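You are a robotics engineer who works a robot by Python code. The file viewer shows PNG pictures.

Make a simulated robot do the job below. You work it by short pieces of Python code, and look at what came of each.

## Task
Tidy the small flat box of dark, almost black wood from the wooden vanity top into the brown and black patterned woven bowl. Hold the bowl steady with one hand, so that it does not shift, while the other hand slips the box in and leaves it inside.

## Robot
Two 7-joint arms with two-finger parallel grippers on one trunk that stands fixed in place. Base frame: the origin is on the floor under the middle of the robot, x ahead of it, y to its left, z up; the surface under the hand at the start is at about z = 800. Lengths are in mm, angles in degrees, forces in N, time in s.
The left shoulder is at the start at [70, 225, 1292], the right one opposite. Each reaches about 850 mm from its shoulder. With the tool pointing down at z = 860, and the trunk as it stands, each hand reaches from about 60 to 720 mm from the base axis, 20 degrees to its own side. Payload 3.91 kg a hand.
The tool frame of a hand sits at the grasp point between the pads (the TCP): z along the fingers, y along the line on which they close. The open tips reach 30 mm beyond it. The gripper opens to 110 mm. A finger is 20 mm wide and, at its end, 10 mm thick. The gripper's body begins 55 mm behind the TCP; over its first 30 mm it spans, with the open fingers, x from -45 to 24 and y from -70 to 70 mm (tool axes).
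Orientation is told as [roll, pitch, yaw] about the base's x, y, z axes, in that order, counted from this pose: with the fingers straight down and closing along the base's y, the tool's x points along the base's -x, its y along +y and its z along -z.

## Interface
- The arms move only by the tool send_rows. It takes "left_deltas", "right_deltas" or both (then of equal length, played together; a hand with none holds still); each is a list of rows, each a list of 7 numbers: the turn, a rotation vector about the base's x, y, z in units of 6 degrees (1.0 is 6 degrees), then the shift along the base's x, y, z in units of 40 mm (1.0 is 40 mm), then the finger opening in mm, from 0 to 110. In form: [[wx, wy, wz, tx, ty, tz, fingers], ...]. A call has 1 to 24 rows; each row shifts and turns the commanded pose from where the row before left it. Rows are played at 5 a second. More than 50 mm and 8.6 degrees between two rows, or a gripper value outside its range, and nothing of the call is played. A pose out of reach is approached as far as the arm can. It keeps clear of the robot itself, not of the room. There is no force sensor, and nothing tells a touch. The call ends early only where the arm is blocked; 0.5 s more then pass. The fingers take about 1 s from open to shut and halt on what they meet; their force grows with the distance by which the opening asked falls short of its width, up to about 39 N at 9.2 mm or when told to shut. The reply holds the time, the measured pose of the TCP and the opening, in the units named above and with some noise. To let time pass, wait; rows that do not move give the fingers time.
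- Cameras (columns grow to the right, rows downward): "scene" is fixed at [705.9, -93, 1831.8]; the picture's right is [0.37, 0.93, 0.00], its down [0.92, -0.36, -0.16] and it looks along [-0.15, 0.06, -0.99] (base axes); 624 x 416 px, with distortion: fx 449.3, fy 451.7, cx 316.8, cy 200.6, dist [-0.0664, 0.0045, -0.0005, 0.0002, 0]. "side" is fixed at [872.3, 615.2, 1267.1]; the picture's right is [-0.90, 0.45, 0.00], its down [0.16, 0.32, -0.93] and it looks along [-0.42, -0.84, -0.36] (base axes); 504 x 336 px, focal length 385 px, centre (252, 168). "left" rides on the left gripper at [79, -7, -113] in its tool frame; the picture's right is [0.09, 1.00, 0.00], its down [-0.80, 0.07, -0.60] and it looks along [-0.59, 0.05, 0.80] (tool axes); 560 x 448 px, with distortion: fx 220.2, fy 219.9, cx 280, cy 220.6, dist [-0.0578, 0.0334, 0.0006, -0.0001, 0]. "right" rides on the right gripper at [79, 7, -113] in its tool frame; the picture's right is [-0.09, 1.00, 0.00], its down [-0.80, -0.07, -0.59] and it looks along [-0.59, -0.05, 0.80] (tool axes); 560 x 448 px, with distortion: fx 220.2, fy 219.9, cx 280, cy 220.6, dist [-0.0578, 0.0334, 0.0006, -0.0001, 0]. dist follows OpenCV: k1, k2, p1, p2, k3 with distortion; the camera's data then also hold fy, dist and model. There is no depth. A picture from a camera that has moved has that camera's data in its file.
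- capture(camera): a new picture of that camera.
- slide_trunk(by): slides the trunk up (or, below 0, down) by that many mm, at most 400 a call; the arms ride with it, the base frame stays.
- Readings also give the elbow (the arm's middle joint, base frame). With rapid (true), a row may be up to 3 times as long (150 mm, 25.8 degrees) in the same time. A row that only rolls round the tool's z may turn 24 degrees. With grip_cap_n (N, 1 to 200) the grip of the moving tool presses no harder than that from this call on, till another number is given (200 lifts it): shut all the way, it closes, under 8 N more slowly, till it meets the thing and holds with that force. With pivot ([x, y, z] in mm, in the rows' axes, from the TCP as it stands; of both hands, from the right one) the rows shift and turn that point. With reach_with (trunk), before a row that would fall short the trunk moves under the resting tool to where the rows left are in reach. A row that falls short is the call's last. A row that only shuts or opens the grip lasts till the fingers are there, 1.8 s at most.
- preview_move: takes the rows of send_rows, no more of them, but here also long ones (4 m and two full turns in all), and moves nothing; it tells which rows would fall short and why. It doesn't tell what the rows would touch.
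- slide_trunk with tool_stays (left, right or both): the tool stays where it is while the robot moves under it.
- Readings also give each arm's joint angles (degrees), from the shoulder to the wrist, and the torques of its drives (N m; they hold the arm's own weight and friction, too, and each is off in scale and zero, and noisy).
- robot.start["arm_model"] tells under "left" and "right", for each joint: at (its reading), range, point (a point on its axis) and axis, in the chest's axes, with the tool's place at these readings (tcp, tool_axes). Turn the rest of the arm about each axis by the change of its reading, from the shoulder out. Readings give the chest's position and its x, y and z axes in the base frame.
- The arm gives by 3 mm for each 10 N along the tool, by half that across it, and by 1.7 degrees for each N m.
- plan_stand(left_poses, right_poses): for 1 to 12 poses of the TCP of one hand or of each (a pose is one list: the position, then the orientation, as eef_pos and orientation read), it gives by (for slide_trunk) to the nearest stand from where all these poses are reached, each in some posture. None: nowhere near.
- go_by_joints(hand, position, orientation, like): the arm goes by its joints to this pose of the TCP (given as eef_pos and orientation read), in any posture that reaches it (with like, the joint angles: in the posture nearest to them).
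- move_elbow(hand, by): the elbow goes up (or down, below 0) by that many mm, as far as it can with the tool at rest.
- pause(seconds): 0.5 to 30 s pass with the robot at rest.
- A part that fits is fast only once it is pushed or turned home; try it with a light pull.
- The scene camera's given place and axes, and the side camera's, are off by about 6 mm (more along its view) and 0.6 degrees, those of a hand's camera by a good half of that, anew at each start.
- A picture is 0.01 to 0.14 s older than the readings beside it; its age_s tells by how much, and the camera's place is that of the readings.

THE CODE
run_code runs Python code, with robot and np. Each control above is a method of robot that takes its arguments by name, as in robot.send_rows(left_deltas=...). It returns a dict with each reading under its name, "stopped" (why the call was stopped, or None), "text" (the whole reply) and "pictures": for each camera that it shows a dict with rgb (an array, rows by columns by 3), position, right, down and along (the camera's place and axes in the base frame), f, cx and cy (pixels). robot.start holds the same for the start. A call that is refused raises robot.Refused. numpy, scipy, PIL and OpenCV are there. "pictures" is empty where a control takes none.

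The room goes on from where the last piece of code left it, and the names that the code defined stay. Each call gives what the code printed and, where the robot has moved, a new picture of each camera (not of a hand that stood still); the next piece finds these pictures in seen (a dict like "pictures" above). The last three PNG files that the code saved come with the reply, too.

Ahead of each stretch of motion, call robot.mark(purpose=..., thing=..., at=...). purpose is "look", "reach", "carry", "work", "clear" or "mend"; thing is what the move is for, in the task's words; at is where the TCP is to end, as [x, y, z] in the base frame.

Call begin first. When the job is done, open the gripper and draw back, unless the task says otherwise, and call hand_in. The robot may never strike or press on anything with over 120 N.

Request:
begin()

```text
The code runs in /workdir/runs/start0.
time_s: 0.0
left_eef_pos: [494.4, 133.9, 1187.4]
left_orientation: [0.0, 0.0, -0.1]
left_width: 110.1
left_joint angles: [128.7, 27.9, -113.5, 95.0, -83.7, 33.0, 151.8]
left_joint torques: [15.35, -0.66, 6.25, -2.96, -0.14, 0.02, -0.11]
left_elbow: [289.9, 347.0, 1456.8]
right_eef_pos: [499.6, -238.4, 1233.0]
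right_orientation: [0.0, 0.1, 0.0]
right_width: 109.9
right_joint angles: [-36.2, 146.1, 49.0, 93.1, -83.4, 41.6, 135.6]
right_joint torques: [16.94, 1.98, 6.68, -2.89, -0.07, -0.11, -0.33]
right_elbow: [233.2, -378.5, 1490.9]
trunk travel left (down, up): [-787.0, 153.0]
chest position: [5.1, -1.7, 1291.5]
chest axes: [[1.0, 0.0, -0.0043], [0.0, 1.0, 0.0004], [0.0043, -0.0004, 1.0]]
at 0 s; pictures: scene, right, left, side
```

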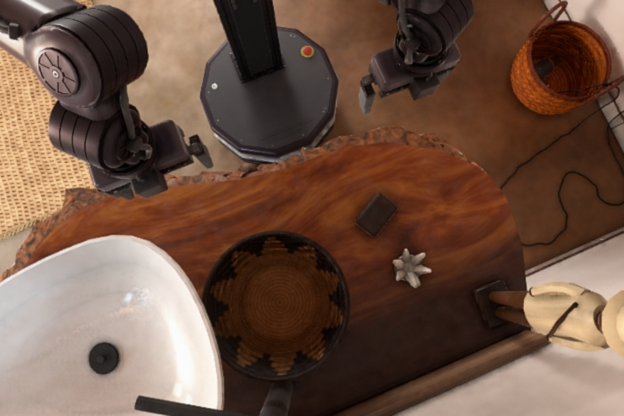

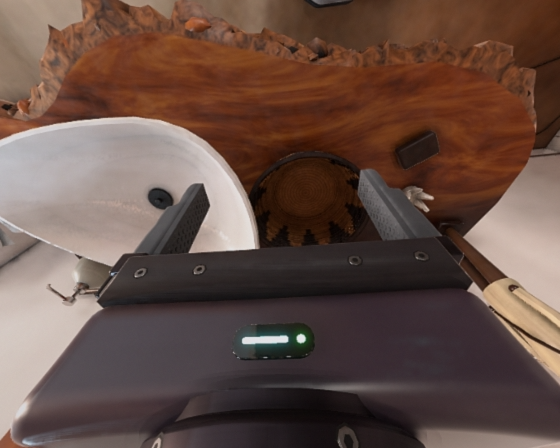

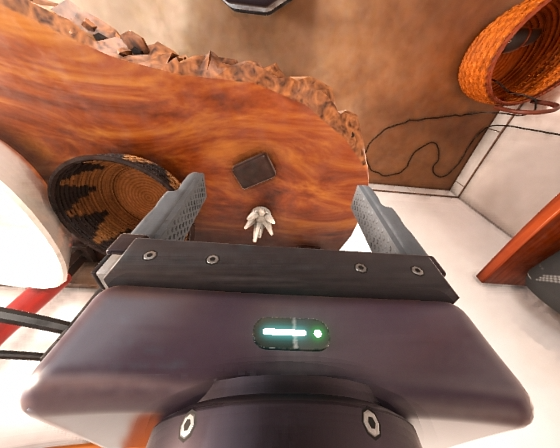

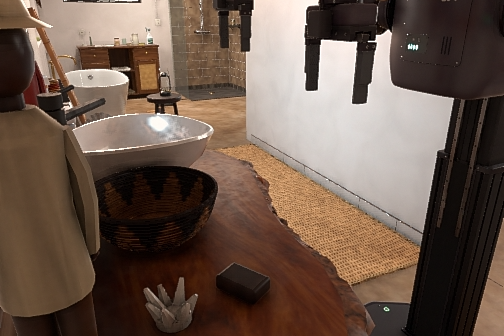

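```python
import cv2, json
from PIL import Image
st=robot.start
print(st.keys())
for k,v in st['pictures'].items():
    print(k,{a:(b if a!='rgb' else b.shape) for a,b in v.items()})
print(st['arm_model'])
P0=st['pictures']
def crop(p,box,s,name,gamma=1.0):
    im=p['rgb'].astype(np.float32)/255
    im=(im**gamma*255).astype(np.uint8)
    x0,y0,x1,y1=box
    c=cv2.resize(im[y0:y1,x0:x1],None,fx=s,fy=s,interpolation=cv2.INTER_CUBIC)
    Image.fromarray(c).save(name)
crop(P0['scene'],(180,160,460,416),4,'a.png',0.6)
crop(P0['side'],(60,130,320,336),4,'b.png',0.6)
crop(P0['left'],(30,120,330,280),4,'c.png',0.7)
```

```text
dict_keys(['stopped', 'text', 'time_s', 'left_eef_pos', 'left_orientation', 'left_width', 'left_joint angles', 'left_joint torques', 'left_elbow', 'right_eef_pos', 'right_orientation', 'right_width', 'right_joint angles', 'right_joint torques', 'right_elbow', 'trunk travel left (down, up)', 'chest position', 'chest axes', 'pictures', 'arm_model'])
scene {'position': array([ 705.9,  -93. , 1831.8]), 'right': array([0.3681, 0.9298, 0.    ]), 'down': array([ 0.9177, -0.3633, -0.1606]), 'along': array([-0.1493,  0.0591, -0.987 ]), 'f': 449.3, 'cx': 316.8, 'cy': 200.6, 'fy': 451.7, 'dist': array([-0.0664,  0.0045, -0.0005,  0.0002,  0.    ]), 'model': 'radial', 'age_s': 0.035, 'rgb': (416, 624, 3)}
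right {'position': array([ 420.9, -232. , 1348.1]), 'right': array([8.750e-02, 9.961e-01, 8.000e-04]), 'down': array([ 0.802 , -0.0709,  0.5931]), 'along': array([ 0.5909, -0.0512, -0.8051]), 'f': 220.2, 'cx': 280.0, 'cy': 220.6, 'fy': 219.9, 'dist': array([-0.0578,  0.0334,  0.0006, -0.0001,  0.    ]), 'model': 'radial', 'age_s': 0.048, 'rgb': (448, 560, 3)}
left {'position': array([ 415. ,  127.7, 1299.3]), 'right': array([-8.750e-02,  9.962e-01,  9.000e-04]), 'down': array([0.8012, 0.0698, 0.5944]), 'along': array([ 0.5921,  0.0527, -0.8042]), 'f': 220.2, 'cx': 280.0, 'cy': 220.6, 'fy': 219.9, 'dist': array([-0.0578,  0.0334,  0.0006, -0.0001,  0.    ]), 'model': 'radial', 'age_s': 0.043, 'rgb': (448, 560, 3)}
side {'position': array([ 872.3,  615.2, 1267.1]), 'right': array([-0.8952,  0.4458,  0.    ]), 'down': array([ 0.1602,  0.3218, -0.9332]), 'along': array([-0.416 , -0.8353, -0.3595]), 'f': 385.3, 'cx': 252.0, 'cy': 168.0, 'age_s': 0.014, 'rgb': (336, 504, 3)}
{'left': {'at': [128.72, 27.95, -113.47, 94.99, -83.75, 32.98, 151.8], 'range': [[-66.0, 170.0], [-23.0, 147.0], [-147.0, 147.0], [2.0, 144.0], [-84.0, 84.0], [-115.0, 115.0], [-172.0, 172.0]], 'point': [[64.5, 155.5, 0.4], [64.5, 225.5, 0.4], [126.3, 267.7, 50.4], [282.2, 349.9, 166.2], [445.9, 116.2, 152.3], [482.3, 135.5, 89.7], [482.8, 135.4, 34.7]], 'axis': [[0.0, -1.0, 0.0004], [-0.6288, 0.0003, 0.7776], [-0.6869, -0.4689, -0.5553], [0.4317, 0.3515, -0.8307], [-0.7351, -0.3966, -0.5498], [-0.4726, 0.8813, -0.0038], [-0.0076, 0.0002, 1.0]], 'slides': [False, False, False, False, False, False, False], 'tcp': [483.8, 135.4, -100.3], 'tool_axes': [[-1.0, -0.0001, -0.0076], [-0.0001, 1.0, -0.0002], [0.0076, -0.0002, -1.0]]}, 'right': {'at': [-36.22, 146.08, 49.03, 93.09, -83.39, 41.62, 135.55], 'range': [[-66.0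, 170.0], [-23.0, 147.0], [-147.0, 147.0], [2.0, 144.0], [-84.0, 84.0], [-115.0, 115.0], [-172.0, 172.0]], 'point': [[64.5, -154.5, 0.5], [64.5, -224.5, 0.6], [108.3, -274.7, 61.0], [226.3, -379.3, 201.2], [450.8, -203.0, 191.6], [486.8, -237.8, 135.8], [487.2, -237.9, 80.8]], 'axis': [[0.0, -1.0, 0.0004], [-0.8092, 0.0002, 0.5875], [0.4875, -0.5579, 0.6717], [-0.396, 0.5444, 0.7395], [0.5287, -0.5233, 0.6683], [0.7002, 0.7139, 0.0051], [0.0075, -0.0002, -1.0]], 'slides': [False, False, False, False, False, False, False], 'tcp': [488.2, -237.9, -54.2], 'tool_axes': [[-1.0, 0.0, -0.0075], [0.0, 1.0, -0.0002], [0.0075, -0.0002, -1.0]]}}
at 0 s; pictures: a.png, b.png, c.png
```

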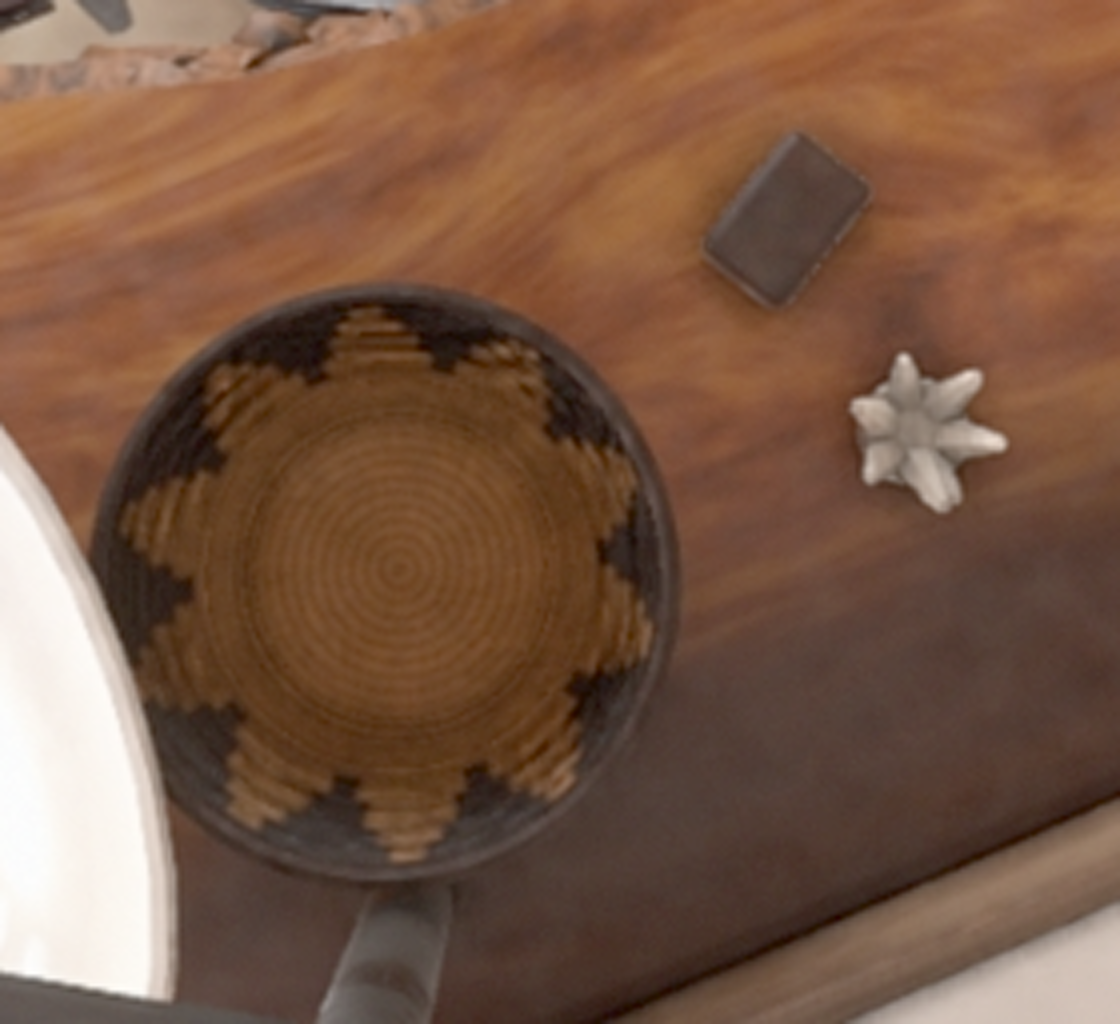

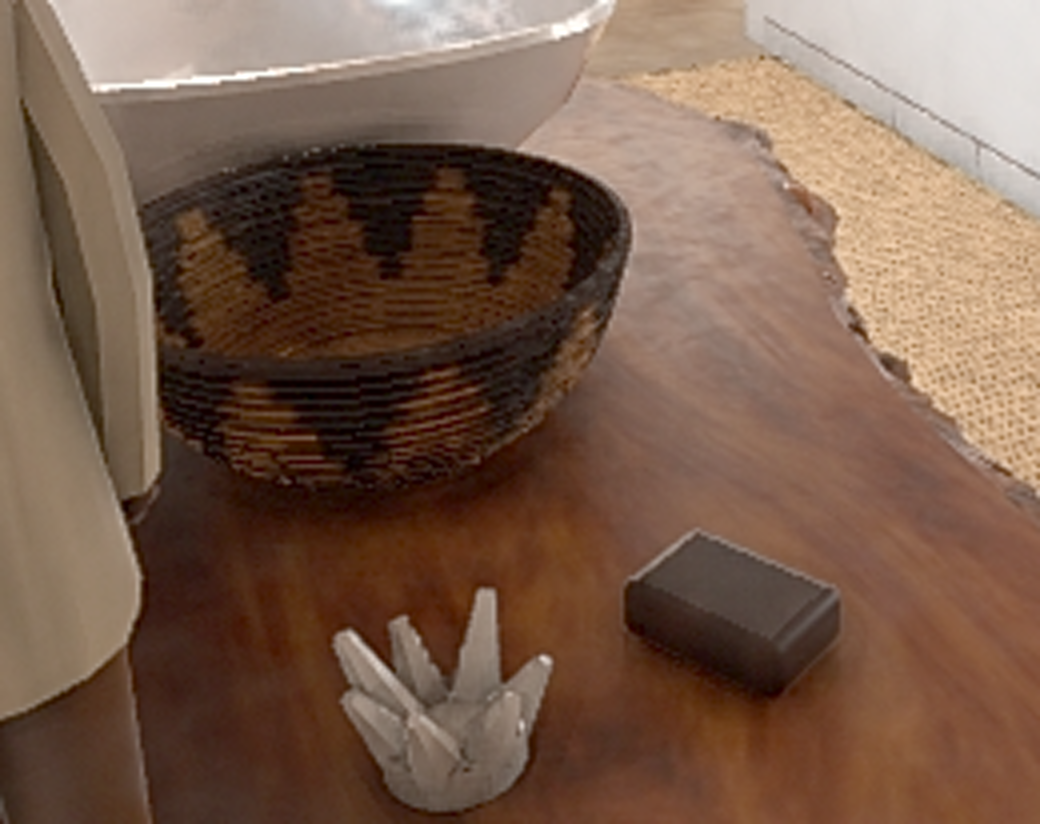

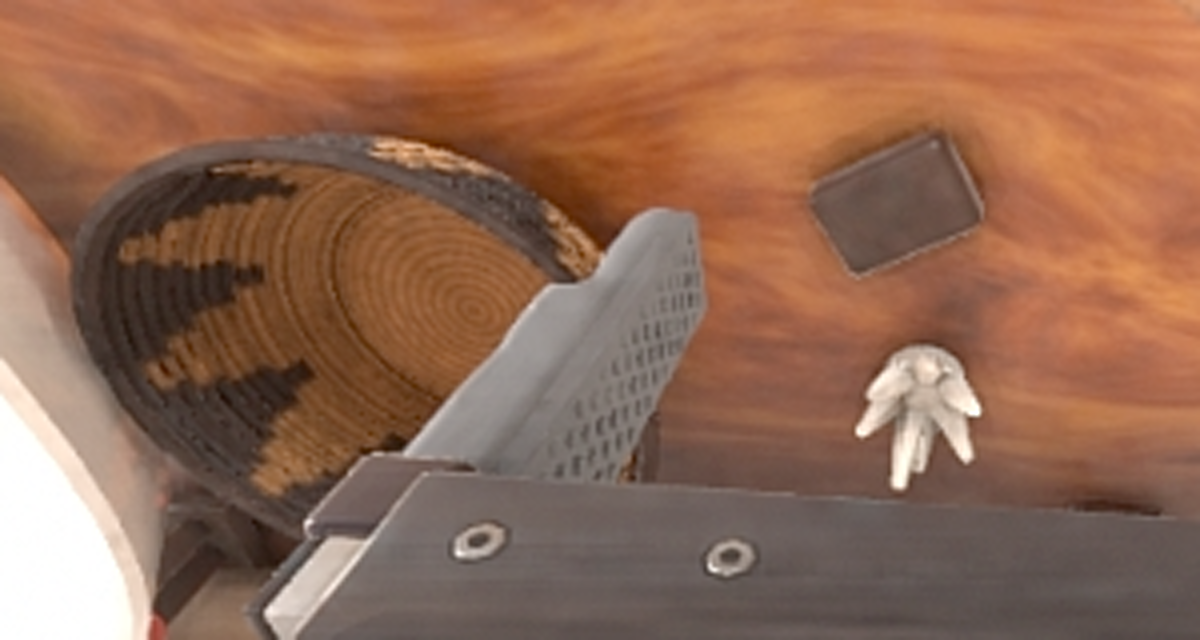

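```python
from scipy.optimize import least_squares
from scipy.spatial.transform import Rotation as Rot
def Kd(p):
    K=np.array([[p['f'],0,p['cx']],[0,p.get('fy',p['f']),p['cy']],[0,0,1.]])
    return K,np.array(p.get('dist',np.zeros(5)),float)
def RM(p): return np.array([p['right'],p['down'],p['along']],float)
def ray(p,uv):
    K,d=Kd(p)
    n=cv2.undistortPointsIter(np.array([[uv]],float),K,d,None,None,(3,100,1e-9))[0,0]
    v=RM(p).T@np.array([n[0],n[1],1]); return np.array(p['position'],float),v/np.linalg.norm(v)
def proj(p,X):
    K,d=Kd(p)
    X=np.atleast_2d(X).astype(float)
    c=(X-p['position'])@RM(p).T
    return cv2.projectPoints(c,np.zeros(3),np.zeros(3),K,d)[0][:,0]
def onz(p,uv,z):
    o,v=ray(p,uv); return o+v*(z-o[2])/v[2]
def tri(obs):
    A=np.zeros((3,3));b=np.zeros(3)
    rs=[ray(p,uv) for p,uv in obs]
    for o,v in rs:
        M=np.eye(3)-np.outer(v,v);A+=M;b+=M@o
    X=np.linalg.solve(A,b)
    return X,[round(float(np.linalg.norm(np.cross(X-o,v))),1) for o,v in rs]
def un(uv,o,s): return (o[0]+(uv[0]+.5)/s-.5,o[1]+(uv[1]+.5)/s-.5)
np.set_printoptions(precision=1,suppress=True)
sc=lambda u,v:(P0['scene'],un((u,v),(180,160),4))
sd=lambda u,v:(P0['side'],un((u,v),(60,130),4))
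lf=lambda u,v:(P0['left'],un((u,v),(30,120),4))
for n,o in dict(A=[sc(797,134),sd(836,592),lf(938,140)],B=[sc(870,192),sd(775,640),lf(985,215)],C=[sc(778,308),sd(630,582),lf(858,275)],D=[sc(703,248),sd(698,532),lf(812,197)]).items():
    print(n,tri(o), tri(o[:2]),tri([o[0],o[2]]))
print('bowl centre',tri([sc(398,570),lf(475,310)]))
crop(P0['right'],(230,110,460,260),5,'a.png',0.6)
crop(P0['side'],(80,150,240,270),7,'b.png',0.45)
crop(P0['scene'],(0,100,624,416),2,'c.png',0.7)
```

```text
A (array([587.1, 106.6, 827.4]), [3.4, 2.2, 1.9]) (array([587.6, 105.6, 827.9]), [2.7, 2.7]) (array([589.2, 107.2, 817.9]), [0.7, 0.7])
B (array([630.5, 132.7, 832.1]), [6.5, 3.6, 6.1]) (array([632.5, 130.2, 834.5]), [4.0, 4.0]) (array([635.2, 135.9, 810. ]), [1.8, 1.8])
C (array([672.3,  60.7, 829.9]), [6.3, 4.8, 3.7]) (array([671.9,  57.9, 829.2]), [5.2, 5.2]) (array([677.7,  60.4, 817.5]), [2.6, 2.6])
D (array([626.1,  34.5, 826.3]), [5.7, 4.3, 3.4]) (array([625.7,  32. , 825.8]), [4.6, 4.6]) (array([630.3,  33.8, 813.9]), [2.1, 2.1])
bowl centre (array([ 733.7, -194. ,  801.8]), [1.1, 1.1])
at 0 s; pictures: a.png, b.png, c.png
```

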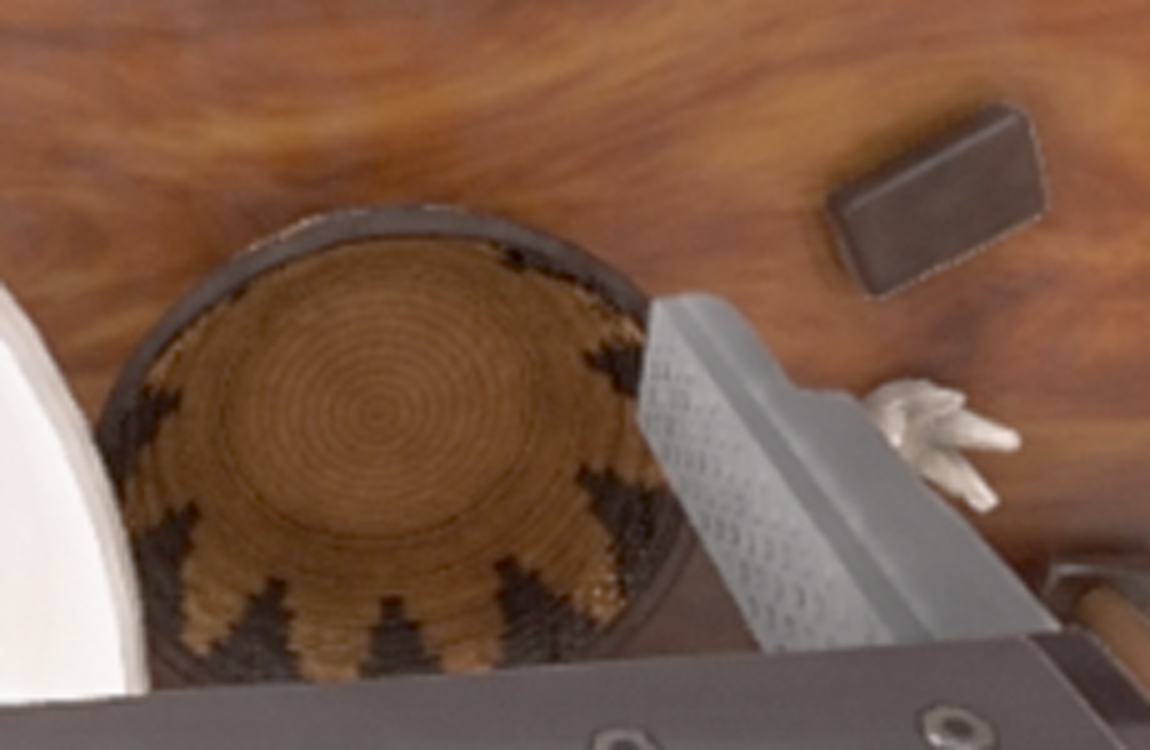

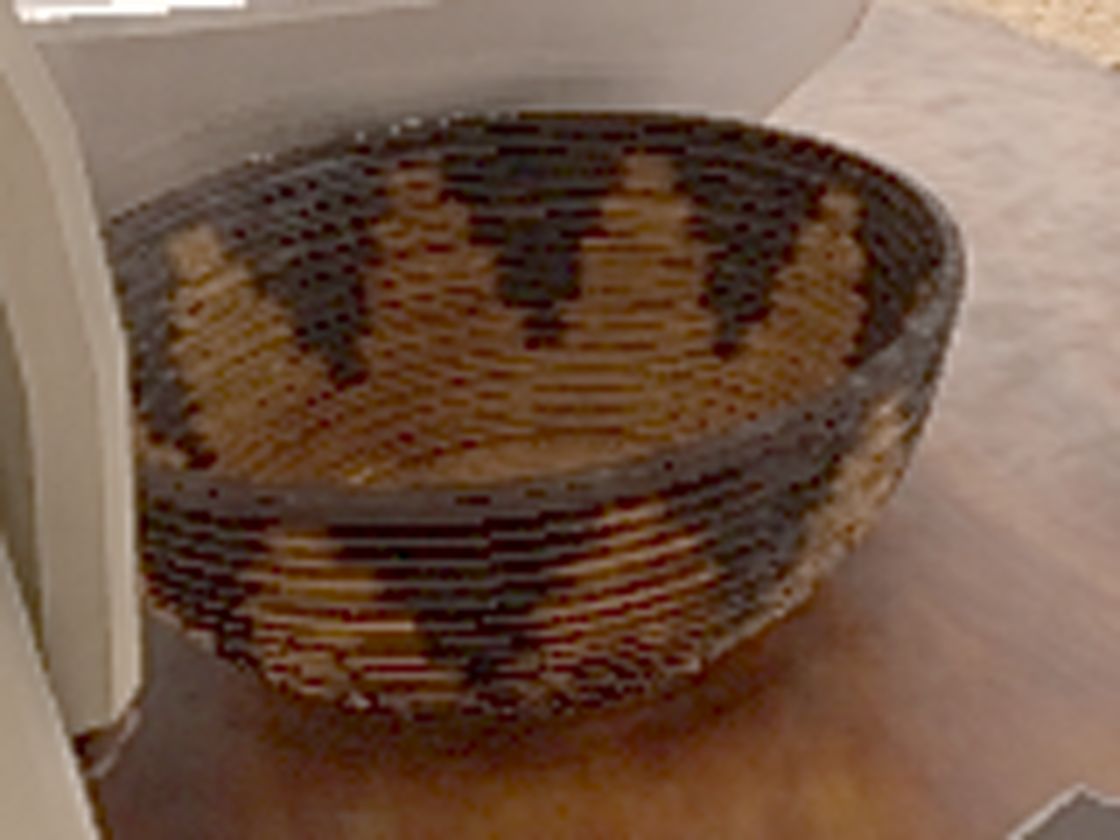

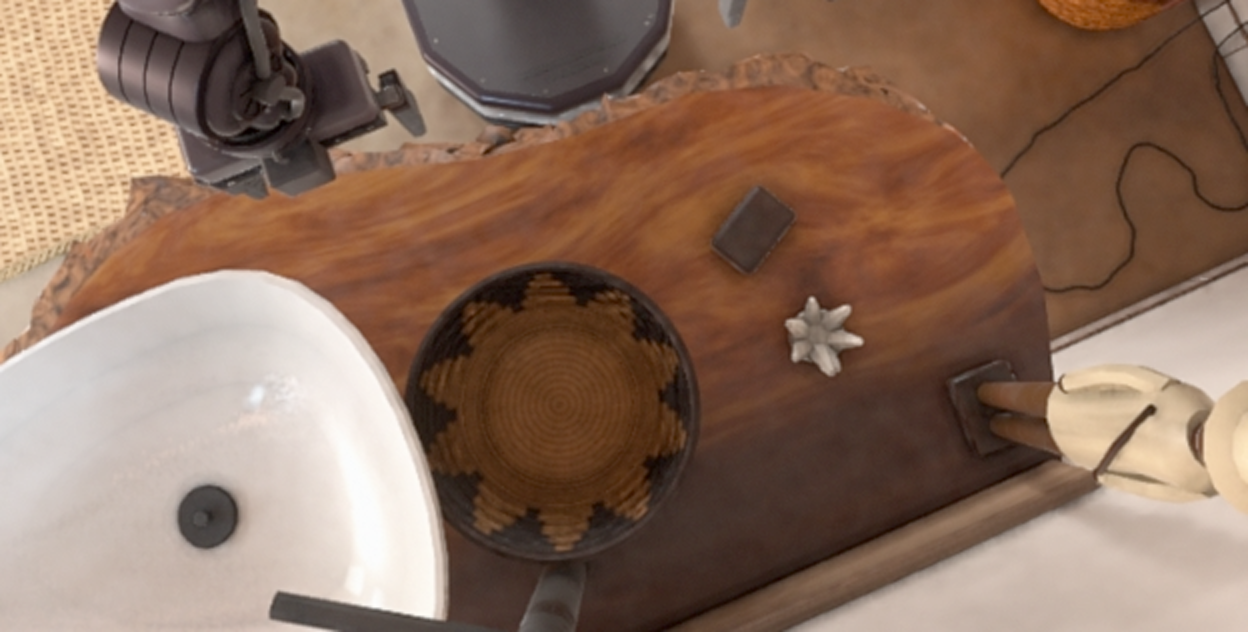

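```python
rt=lambda u,v:(P0['right'],un((u,v),(230,110),5))
s7=lambda u,v:(P0['side'],un((u,v),(80,150),7))
names=['scene','side','left','right']
def nm(p):
    for k in names:
        if P0[k] is p: return k
pts=dict(A=[sc(797,134),sd(836,592),lf(938,140),rt(1018,115)],B=[sc(870,192),sd(775,640),lf(985,215),rt(1047,207)],C=[sc(778,308),sd(630,582),lf(858,275),rt(875,297)],D=[sc(703,248),sd(698,532),lf(812,197),rt(838,205)],
 cen=[sc(398,570),lf(475,310),rt(380,412)],
 drain=[(P0['scene'],(104,358)),(P0['right'],(160,198))],
 s1=[sc(905,355),sd(545,658)],s2=[sc(1005,441),lf(968,460),rt(1018,440)],s3=[sc(945,508),lf(900,487),rt(990,505),sd(343,633)],
 )
del pts['s1'],pts['s2'],pts['s3']
rim=[sc(*q) for q in [(390,283),(520,315),(620,400),(672,510),(678,590),(650,710),(580,805),(480,870),(380,883),(270,858),(170,795),(92,545),(130,430),(200,350),(290,298)]]
rim+=[s7(*q) for q in [(110,222),(250,165),(400,128),(560,113),(700,118),(820,145),(920,200),(965,265)]]
rim+=[rt(*q) for q in [(100,430),(150,340),(600,265),(648,305),(690,560)][:4]]
rim+=[lf(*q) for q in [(72,290),(85,220),(130,175),(100,380),(180,465)]]
rimc=[s7(*q) for q in [(150,490),(350,505),(550,488),(750,438),(880,365)]]+[rt(420,222),rt(240,280),rt(560,258),lf(250,152),lf(400,178),lf(520,240)]
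def adj(p,d):
    q=dict(p);R=Rot.from_rotvec(np.radians(d[3:])).as_matrix()
    q['position']=p['position']+d[:3]
    for k in('right','down','along'): q[k]=R@p[k]
    return q
th=np.linspace(0,2*np.pi,1440)
def raycirc(o,v,c,R):
    C=c+R*np.c_[np.cos(th),np.sin(th),0*th]
    d=np.linalg.norm(np.cross(C-o,v),axis=1);i=d.argmin()
    X=o+v*(c[2]-o[2])/v[2]
    # refine
    t=np.linspace(th[i]-.006,th[i]+.006,201);C=c+R*np.c_[np.cos(t),np.sin(t),0*t]
    return np.linalg.norm(np.cross(C-o,v),axis=1).min()*np.sign(np.linalg.norm(X[:2]-c[:2])-R)
keys=list(pts)
def res(x):
    cams={k:adj(P0[k],x[6*i:6*i+6]) for i,k in enumerate(names)}
    r=[]
    for i,k in enumerate(names):
        s=1 if i<2 else .55
        r+=list(x[6*i:6*i+3]/(4*s))+list(x[6*i+3:6*i+6]/(.4*s))
    for j,k in enumerate(keys):
        X=x[29+3*j:32+3*j]
        for p,uv in pts[k]: r+=list((proj(cams[nm(p)],X)[0]-uv)/.6)
    c=x[24:27];R=x[27];rr=x[28]
    for p,uv in rim: r.append((raycirc(*ray(cams[nm(p)],uv),c,R)-rr)/1.5)
    for p,uv in rimc: r.append((raycirc(*ray(cams[nm(p)],uv),c,R))/2)
    r.append((rr-5)/1.5)
    zs=[x[29+3*j+2] for j in range(4)]
    r+=list((zs-np.mean(zs))/.5)
    return np.array(r)
x0=np.r_[np.zeros(24),735,-194,900,145,5,np.concatenate([tri(pts[k])[0] for k in keys])]
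S=least_squares(res,x0,diff_step=None,x_scale=1.0,loss='soft_l1',max_nfev=40)
x=S.x;print(x[:24].reshape(4,6));print('rim',x[24:29]);print(dict(zip(keys,x[29:].reshape(-1,3))));print(S.fun)
cams={k:adj(P0[k],x[6*i:6*i+6]) for i,k in enumerate(names)}
camd={k:x[6*i:6*i+6].copy() for i,k in enumerate(names)}
```

```text
[[-0.6  1.5  0.3  0.2  0.4  0.4]
 [-0.3  2.3  2.1 -0.1  0.1 -0. ]
 [-0.4 -2.  -0.3 -0.1  0.1 -0.1]
 [ 0.7  0.5 -0.4  0.  -0.1 -0.1]]
rim [ 724.9 -187.1  915.1  142.6    4.9]
{'A': array([583. , 107.1, 832.7]), 'B': array([627. , 133.5, 833.1]), 'C': array([667.7,  61.4, 833.1]), 'D': array([621.4,  35.3, 832.6]), 'cen': array([ 725.3, -188.3,  813.1]), 'drain': array([ 701.9, -594. ,  818.9])}
[-0.2  0.4  0.1  0.5  0.9  1.  -0.1  0.6  0.5 -0.3  0.2 -0.  -0.2 -0.9
 -0.1 -0.3  0.2 -0.5  0.3  0.2 -0.2  0.1 -0.6 -0.4 -0.3  1.   0.6 -1.2
  1.2  0.  -0.   0.3 -0.3 -0.2  1.   4.5 -0.7  1.6 -0.7 -0.3  0.3 -1.
 -1.2  0.9 -0.3 -1.  -0.4 -0.1  0.5 -1.1 -0.6 -1.3 -0.7 -0.4  1.1  1.7
  0.  -0.6  0.4 -0.  -0.8  0.7 -0.3 -0.   0.4 -0.  -0.2  0.1  0.3  0.6
 -0.1 -0.  -0.4  0.7 -0.6 -1.3  0.5  0.2  0.7  0.1  0.4 -0.  -0.3  0.3
  0.3  0.4 -0.3 -0.9  1.3 -0.  -0.3 -0.9 -1.1 -0.1  0.  -0.4  0.9 -0.4
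  1.5  0.1 -0.2  0.1 -0.5  0.9 -0.4 -0.7  0.  -0.   0.5 -0.1 -0.2  0.5
  0.4 -0.6]
at 0 s; pictures: none, as the robot has not moved
```

```python
R0=np.diag([-1.,1,-1])
def Rrpy(r): return Rot.from_euler('xyz',r,degrees=True).as_matrix()@R0
def rpy(R): return Rot.from_matrix(R@R0.T).as_euler('xyz',degrees=True)
AM=st['arm_model']
def fk(h,q,chest):
    m=AM[h];R=np.eye(3);t=np.zeros(3);pts_=[];axs=[]
    for i in range(7):
        p=np.array(m['point'][i]);a=np.array(m['axis'][i]);a=a/np.linalg.norm(a)
        pts_.append(R@p+t);axs.append(R@a)
        Ri=Rot.from_rotvec(a*np.radians(q[i]-m['at'][i])).as_matrix()
        t=t+R@(p-Ri@p);R=R@Ri
    return R@np.array(m['tcp'])+t+chest,R@np.array(m['tool_axes']).T,np.array(pts_)+chest,np.array(axs)
ch0=np.array(st['chest position'])
for h in('left','right'):
    print(fk(h,AM[h]['at'],ch0)[0],st[h+'_eef_pos'])
    print(fk(h,[0,0,0,0,0,0,0],ch0*0))
def ps(**k):
    try:
        r=robot.plan_stand(**k);return r['text']
    except Exception as e: return str(e)
for p in [[725,-187,846,0,0,0],[700,-170,846,0,0,-30],[690,-165,846,*rpy(Rot.from_euler('z',-32,degrees=True).as_matrix()@Rrpy([0,-20,0]))],[690,-165,846,*rpy(Rot.from_euler('z',-32,degrees=True).as_matrix()@Rrpy([0,-30,0]))]]:
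    print('L',p,ps(left_poses=[p]))
for p in [[725,-187,846,0,0,120],[705,-195,846,0,0,120],[625,84,834,0,0,120],[625,84,834,0,0,30],[625,84,834,0,0,-60]]:
    print('R',p,ps(right_poses=[p]))
crop(P0['side'],(200,0,504,130),4,'a.png',0.5)
crop(P0['scene'],(0,0,260,220),4,'b.png',0.6)
crop(P0['side'],(30,70,250,210),5,'c.png',0.7)
```

```text
[ 488.9  133.7 1191.2] [494.4, 133.9, 1187.4]
(array([  68.1,  225.2, -849.5]), array([[-1., -0.,  0.],
       [-0.,  1., -0.],
       [-0., -0., -1.]]), array([[  64.5,  155.5,    0.4],
       [  64.5,  225.5,    0.4],
       [  64.9,  225.5,  -89.6],
       [  85.8,  225.4, -299.5],
       [  67. ,  225.2, -584.5],
       [  67.4,  225.1, -659.5],
       [  67.6,  225.2, -714.5]]), array([[ 0., -1.,  0.],
       [ 1., -0.,  0.],
       [-0.,  0.,  1.],
       [ 0., -1.,  0.],
       [ 1.,  0.,  0.],
       [ 0., -1.,  0.],
       [-0.,  0.,  1.]]))
[ 493.3 -239.6 1237.3] [499.6, -238.4, 1233.0]
(array([  68. , -224.7, -849.3]), array([[-1.,  0.,  0.],
       [ 0.,  1., -0.],
       [-0., -0., -1.]]), array([[  64.5, -154.5,    0.5],
       [  64.5, -224.5,    0.6],
       [  64.8, -224.5,  -89.3],
       [  85.7, -224.6, -299.3],
       [  66.9, -224.6, -584.3],
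       [  67.3, -224.7, -659.3],
       [  67.4, -224.7, -714.3]]), array([[ 0., -1.,  0.],
       [-1., -0., -0.],
       [ 0., -0., -1.],
       [ 0., -1.,  0.],
       [-1., -0., -0.],
       [ 0., -1.,  0.],
       [ 0., -0., -1.]]))
L [725, -187, 846, 0, 0, 0] by: None
L [700, -170, 846, 0, 0, -30] by: None
L [690, -165, 846, np.float64(0.0), np.float64(-19.99999999999999), np.float64(-31.999999999999993)] by: None
L [690, -165, 846, np.float64(-3.1805546814635168e-15), np.float64(-29.999999999999993), np.float64(-31.999999999999993)] by: None
R [725, -187, 846, 0, 0, 120] by: None
R [705, -195, 846, 0, 0, 120] by: None
R [625, 84, 834, 0, 0, 120] by: None
R [625, 84, 834, 0, 0, 30] by: None
R [625, 84, 834, 0, 0, -60] by: None
at 0 s; pictures: scene, side, a.png, b.png, c.png
```

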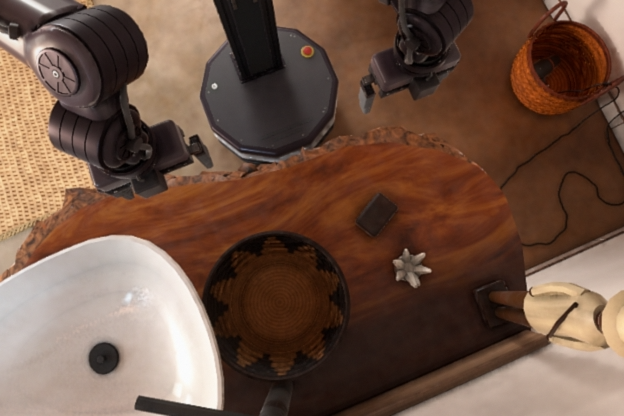

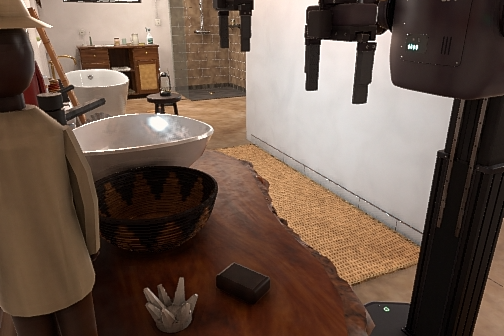

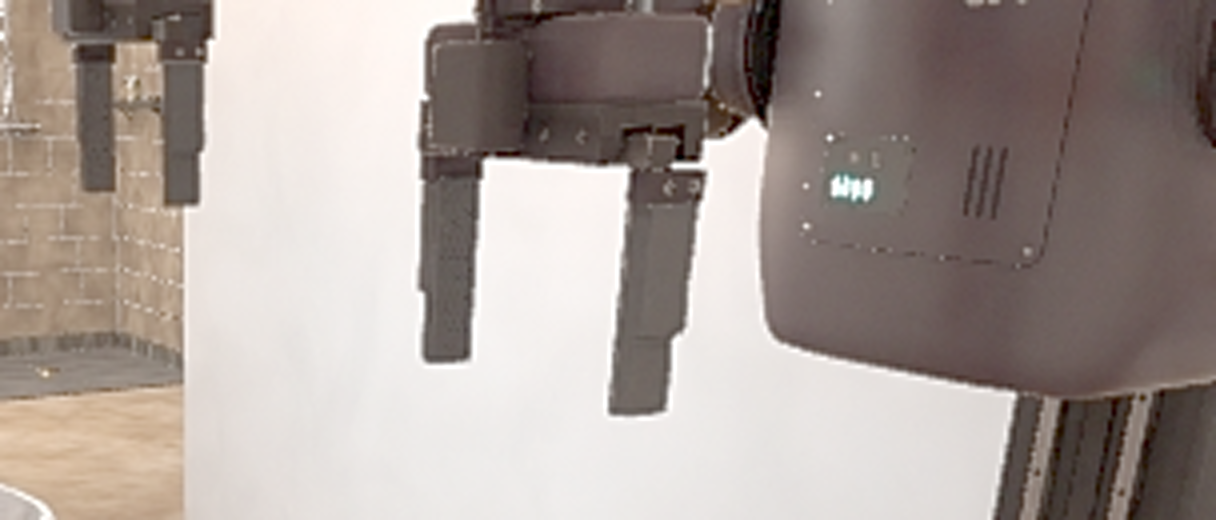

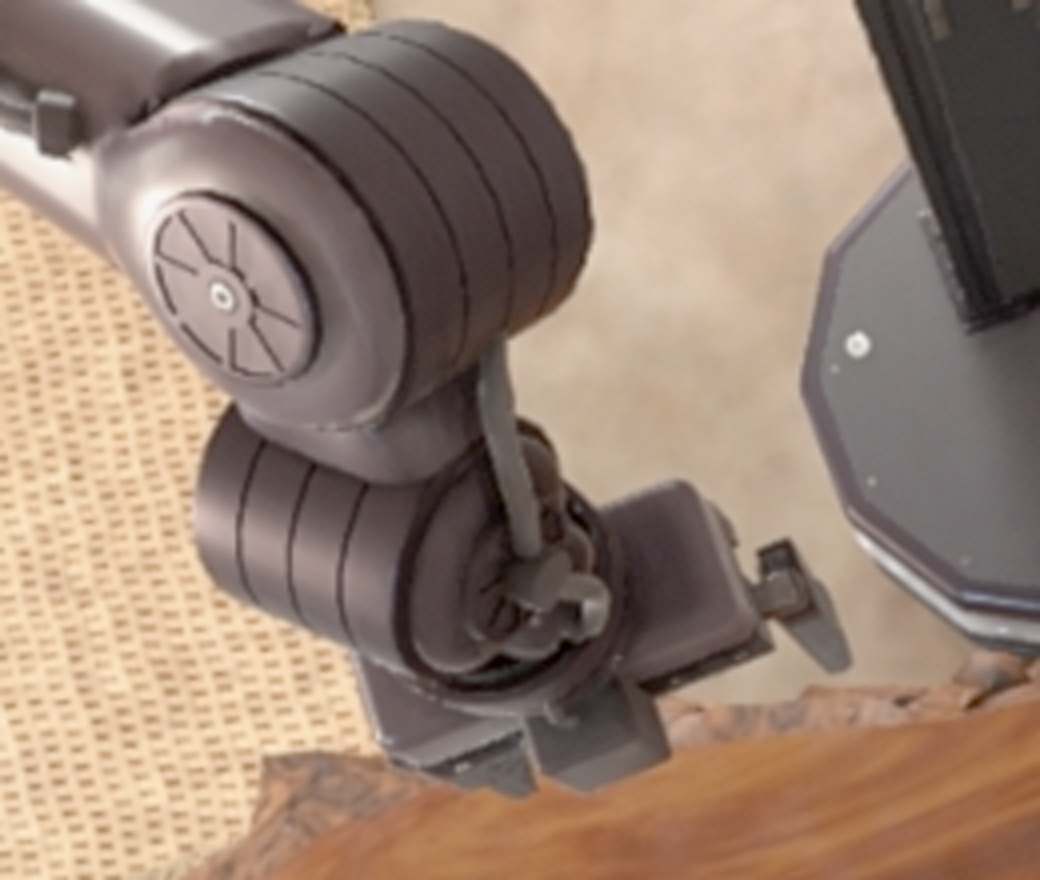

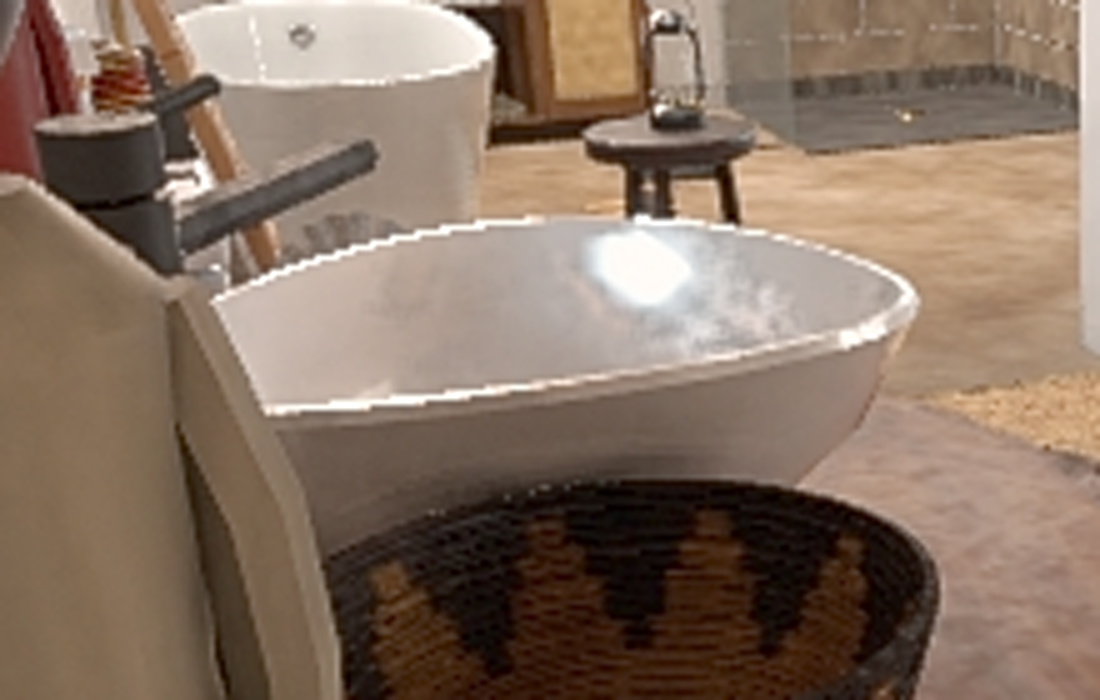

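```python
CA=np.array(st['chest axes']).T
def rod(a,t):
    K=np.array([[0,-a[2],a[1]],[a[2],0,-a[0]],[-a[1],a[0],0]]);return np.eye(3)+np.sin(t)*K+(1-np.cos(t))*K@K
MP={h:(np.array(AM[h]['point']),np.array([np.array(a)/np.linalg.norm(a) for a in AM[h]['axis']]),np.array(AM[h]['at']),np.array(AM[h]['range'])) for h in AM}
def fk(h,q,dz=0):
    Pn,Ax,at,_=MP[h];R=CA.copy();t=ch0+[4,0,dz];ps_=np.zeros((7,3));ax=np.zeros((7,3))
    for i in range(7):
        ps_[i]=R@Pn[i]+t;ax[i]=R@Ax[i]
        Ri=rod(Ax[i],np.radians(q[i]-at[i]));t=t+R@(Pn[i]-Ri@Pn[i]);R=R@Ri
    return R@np.array(AM[h]['tcp'])+t,R@np.array(AM[h]['tool_axes']).T,ps_,ax
for h in AM: print(fk(h,AM[h]['at'])[0],st[h+'_eef_pos'])
def ik(h,p,R,q0,dz=0,it=80,mg=1.5):
    lo=MP[h][3][:,0]+mg;hi=MP[h][3][:,1]-mg;q=np.clip(np.array(q0,float),lo,hi)
    for _ in range(it):
        P,Rr,ps_,ax=fk(h,q,dz)
        e=np.r_[p-P,200*Rot.from_matrix(R@Rr.T).as_rotvec()]
        if np.linalg.norm(e)<.3:break
        J=np.r_[np.cross(ax,P-ps_).T,200*ax.T]
        w=np.ones(7)
        for k in range(3):
            Jw=J*w;dq=np.degrees(Jw.T@np.linalg.solve(Jw@Jw.T+100*np.eye(6),e))
            bad=((q<=lo+1e-6)&(dq<0))|((q>=hi-1e-6)&(dq>0))
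            if not bad.any():break
            w[bad]=0
        m=np.abs(dq).max()
        if m>15:dq*=15/m
        q=np.clip(q+dq,lo,hi)
    return q,np.linalg.norm(e)
rng=np.random.default_rng(0)
def ikm(h,p,R,dz,n=6):
    best=None
    for i in range(n):
        q0=MP[h][2] if i==0 else rng.uniform(MP[h][3][:,0],MP[h][3][:,1])
        q,e=ik(h,np.array(p,float),R,q0,dz,it=50)
        if best is None or e<best[1]:best=(q,e)
        if e<.5:break
    return best
def Rz(a):return Rot.from_euler('z',a,degrees=True).as_matrix()
def Rlean(yaw,az,tilt):
    # fingers point toward azimuth az, tilted from straight down by tilt
    a=np.array([np.sin(np.radians(az)),-np.cos(np.radians(az)),0])
    return rod(a,np.radians(tilt))@Rz(yaw)@R0
print(Rlean(0,0,30)[:,2])
import time;t0=time.time()
for h,p,az in[('right',[715,-190,846],3),('right',[625,84,834],29),('left',[705,-175,846],-32),('left',[625,84,834],-14)]:
    for tilt in(0,10,20,30,40,50):
        print(h,p,tilt,[round(ikm(h,p,Rlean(az,az,tilt),dz,4)[1]) for dz in(0,-100,-200,-300)])
print(time.time()-t0)
```

```text
[ 492.5  133.7 1189.2] [494.4, 133.9, 1187.4]
[ 497.1 -239.6 1235.1] [499.6, -238.4, 1233.0]
[ 0.5  0.  -0.9]
right [715, -190, 846] 0 [47, 136, 105, 42]
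right [715, -190, 846] 10 [152, 0, 0, 0]
right [715, -190, 846] 20 [0, 0, 0, 50]
right [715, -190, 846] 30 [0, 94, 0, 0]
right [715, -190, 846] 40 [124, 0, 0, 0]
right [715, -190, 846] 50 [0, 0, 0, 0]
right [625, 84, 834] 0 [31, 14, 194, 177]
right [625, 84, 834] 10 [1, 0, 0, 15]
right [625, 84, 834] 20 [0, 0, 85, 0]
right [625, 84, 834] 30 [0, 0, 0, 0]
right [625, 84, 834] 40 [0, 0, 0, 0]
right [625, 84, 834] 50 [0, 81, 0, 93]
left [705, -175, 846] 0 [119, 103, 94, 90]
left [705, -175, 846] 10 [99, 77, 69, 67]
left [705, -175, 846] 20 [75, 56, 47, 45]
left [705, -175, 846] 30 [56, 38, 35, 31]
left [705, -175, 846] 40 [38, 3, 0, 0]
left [705, -175, 846] 50 [23, 0, 0, 0]
left [625, 84, 834] 0 [0, 0, 0, 0]
left [625, 84, 834] 10 [0, 0, 0, 0]
left [625, 84, 834] 20 [0, 0, 0, 0]
left [625, 84, 834] 30 [0, 0, 0, 0]
left [625, 84, 834] 40 [0, 0, 0, 0]
left [625, 84, 834] 50 [0, 0, 0, 0]
12.782312870025635
at 0 s; pictures: none, as the robot has not moved
```

```python
def T(*obs): return tri([(cams[nm(p)],uv) for p,uv in obs])
bc=np.array([724.9,-187.1])
def pol(X): d=X[:2]-bc;return np.round([np.hypot(*d),np.degrees(np.arctan2(d[1],d[0])),X[2]],1)
for n,o in dict(notch1=[sc(190,585),s7(545,340),lf(262,272)],notch2=[sc(222,462),s7(728,350)],notch0=[sc(243,712),s7(345,380),lf(312,368)],tip1=[sc(125,520),s7(650,160),lf(122,250)],tip2=[sc(215,372),s7(845,192)],tip0=[sc(238,820),s7(190,232),lf(260,488)],tip3=[s7(415,165),lf(150,378)]).items():
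    X,e=T(*o);print(n,X,e,pol(X))
# box height from the side picture
B=x[32:35]
for z in(795,800,805,810): print(z,proj(cams['side'],[B[0],B[1],z]),un((775,695),(60,130),4))
# basin rim by scene x side
s5=lambda u,v:un((u,v),(30,70),5)
for z in(950,970,990,1010):
    Q=np.array([onz(cams['scene'],uv,z) for uv in[(120,236),(160,248),(185,272),(205,305),(218,345),(223,390)]])
    print(z,Q[:,:2].tolist().__repr__()[:0],np.round(Q[:,:2]).tolist(),np.round((proj(cams['side'],Q)-[30,70])*5).tolist())
print('tap',tri([(cams['scene'],(137,403)),(cams['side'],s5(370,155))]))
print('star',T(sc(945,508),lf(900,487),sd(343,633)),T(sc(905,355),sd(545,658)),T(sc(855,405),sd(487,592)))
print('statue base',onz(cams['scene'],(492,305),810))
def pose(p,R): return [float(v) for v in list(p)+list(rpy(R))]
for t in(10,15,20):
    print(t,ps(right_poses=[pose([622,82,835],Rlean(210,30,t)),pose([715,-205,846],Rlean(185,5,t))]))
def Rrim(phi,out,side,flip=0):
    # closing direction radial; fingers lean outward by out, and about the closing line by side
    R=Rlean(phi-90+flip,phi+180,out)
    return R@rod(np.array([0,1.,0]),np.radians(side))
for phi in(105,115,125):
  for side in(0,-10,-20):
    R=Rrim(phi,18,side);p=np.r_[bc+145*np.array([np.cos(np.radians(phi)),np.sin(np.radians(phi))]),925]
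    print(phi,side,R[:,2].round(2).tolist(),ps(left_poses=[pose(p,R)]))
```

```text
notch1 [ 691.  -292.7  842.9] [1.9, 1.7, 1.6] [ 110.9 -107.8  842.9]
notch2 [ 634.8 -254.5  844.2] [2.5, 2.5] [ 112.5 -143.2  844.2]
notch0 [ 762.4 -289.7  842.6] [3.1, 2.2, 2.8] [109.2 -69.9 842.6]
tip1 [ 647.3 -300.6  903.6] [3.9, 3.5, 0.8] [ 137.6 -124.4  903.6]
tip2 [ 594.9 -232.   907.1] [2.6, 2.6] [ 137.6 -160.9  907.1]
tip0 [ 806.8 -296.9  906.7] [2.9, 2.2, 1.2] [137.  -53.3 906.7]
tip3 [ 724.1 -320.1  908.8] [0.5, 0.5] [133.  -90.4 908.8]
795 [[253.9 310.1]] (253.375, 303.375)
800 [[254.  307.8]] (253.375, 303.375)
805 [[254.  305.5]] (253.375, 303.375)
810 [[254.  303.2]] (253.375, 303.375)
950  [[490.0, -428.0], [542.0, -359.0], [604.0, -328.0], [677.0, -311.0], [757.0, -313.0], [838.0, -332.0]] [[901.0, 328.0], [857.0, 370.0], [766.0, 402.0], [634.0, 431.0], [471.0, 454.0], [290.0, 468.0]]
970  [[495.0, -420.0], [545.0, -353.0], [606.0, -322.0], [678.0, -306.0], [755.0, -308.0], [835.0, -326.0]] [[896.0, 299.0], [853.0, 339.0], [762.0, 369.0], [632.0, 396.0], [471.0, 418.0], [291.0, 431.0]]
990  [[500.0, -413.0], [549.0, -347.0], [608.0, -317.0], [678.0, -301.0], [754.0, -303.0], [832.0, -321.0]] [[892.0, 270.0], [849.0, 307.0], [759.0, 335.0], [629.0, 361.0], [470.0, 381.0], [292.0, 393.0]]
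1010  [[505.0, -405.0], [553.0, -341.0], [611.0, -312.0], [679.0, -296.0], [753.0, -298.0], [829.0, -315.0]] [[887.0, 240.0], [844.0, 274.0], [755.0, 300.0], [627.0, 324.0], [469.0, 343.0], [294.0, 354.0]]
tap (array([ 781.2, -433.6, 1079.3]), [7.7, 7.7])
star (array([799.1,  94.5, 875.2]), [1.9, 1.9, 0.4]) (array([720.9, 112.7, 848.6]), [2.6, 2.6]) (array([734.5,  75. , 860.3]), [1.5, 1.5])
statue base [907.1 254.  810. ]
10 by: -200.0
15 by: -200.0
20 by: -300.0
105 0 [0.08, -0.3, -0.95] by: None
105 -10 [0.25, -0.25, -0.94] by: -200.0
105 -20 [0.41, -0.19, -0.89] by: -200.0
115 0 [0.13, -0.28, -0.95] by: -200.0
115 -10 [0.29, -0.2, -0.94] by: -200.0
115 -20 [0.43, -0.12, -0.89] by: -200.0
125 0 [0.18, -0.25, -0.95] by: -200.0
125 -10 [0.32, -0.15, -0.94] by: -200.0
125 -20 [0.45, -0.04, -0.89] by: -100.0
at 0 s; pictures: scene, side
```

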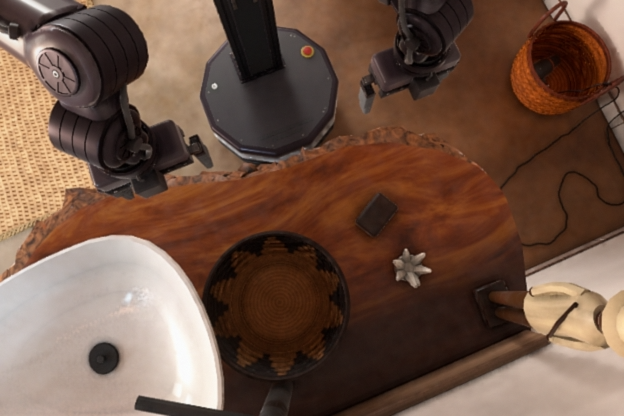

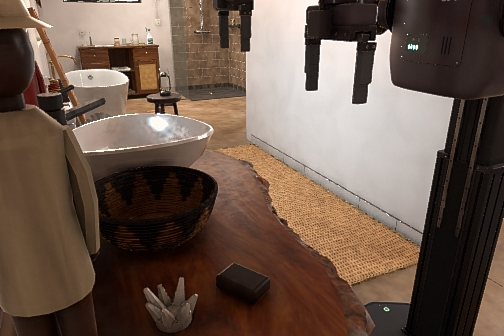

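```python
def toolcam(h):
    p=dict(P0[h]);R=Rrpy(st[h+'_orientation']);t=np.array(st[h+'_eef_pos'])
    p['position']=R.T@(p['position']-t)
    for k in('right','down','along'):p[k]=R.T@p[k]
    return p
tl=toolcam('left')
def onx(p,uv,x_):
    o,v=ray(p,uv);return o+v*(x_-o[0])/v[0]
for xx in(17,24):
  print(xx,[onx(tl,uv,xx).round().tolist() for uv in[(138,238),(432,257),(105,283),(458,298),(108,292),(465,306),(25,408),(532,420),(150,445),(425,445)]])
print('tips',[onx(tl,uv,10).round(1).tolist() for uv in[(203,173),(192,172),(357,186),(367,185)]])
def drawbox(im,p,t,R,b,o,s,col):
    c=np.array([[x_,y_,z_] for x_ in b[0] for y_ in b[1] for z_ in b[2]],float)
    uv=((proj(p,c@R.T+t)-o+.5)*s-.5).round().astype(int)
    for i in range(8):
        for k in(1,2,4):
            if i<i^k: cv2.line(im,tuple(map(int,uv[i])),tuple(map(int,uv[i^k])),col,1,cv2.LINE_AA)
def cropim(p,box,s,gamma=1.0):
    im=((p['rgb']/255.)**gamma*255).astype(np.uint8);x0,y0,x1,y1=box
    return cv2.resize(im[y0:y1,x0:x1],None,fx=s,fy=s,interpolation=cv2.INTER_CUBIC)
GB=[[(-24,24),(-70,70),(-115,-55)],[(-10,10),(55,65),(-55,30)],[(-10,10),(-65,-55),(-55,30)]]
im=cropim(P0['side'],(200,0,420,120),6,.45)
for h in('left','right'):
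    for b in GB: drawbox(im,cams['side'],np.array(st[h+'_eef_pos']),R0,b,(200,0),6,(0,255,0))
Image.fromarray(im).save('a.png')
im=cropim(P0['scene'],(0,0,500,220),3,.55)
for h in('left','right'):
    for b in GB: drawbox(im,cams['scene'],np.array(st[h+'_eef_pos']),R0,b,(0,0),3,(0,255,0))
Image.fromarray(im).save('b.png')
```

```text
17 [[17.0, -58.0, -46.0], [17.0, 66.0, -46.0], [17.0, -58.0, -68.0], [17.0, 64.0, -66.0], [17.0, -55.0, -71.0], [17.0, 64.0, -69.0], [17.0, -53.0, -98.0], [17.0, 58.0, -98.0], [17.0, -26.0, -104.0], [17.0, 30.0, -103.0]]
24 [[24.0, -52.0, -53.0], [24.0, 58.0, -53.0], [24.0, -52.0, -73.0], [24.0, 56.0, -71.0], [24.0, -49.0, -76.0], [24.0, 56.0, -74.0], [24.0, -48.0, -99.0], [24.0, 50.0, -99.0], [24.0, -24.0, -105.0], [24.0, 26.0, -104.0]]
tips [[10.0, -54.8, 32.7], [10.0, -62.7, 33.0], [10.0, 56.7, 31.9], [10.0, 65.4, 35.1]]
at 0 s; pictures: a.png, b.png
```

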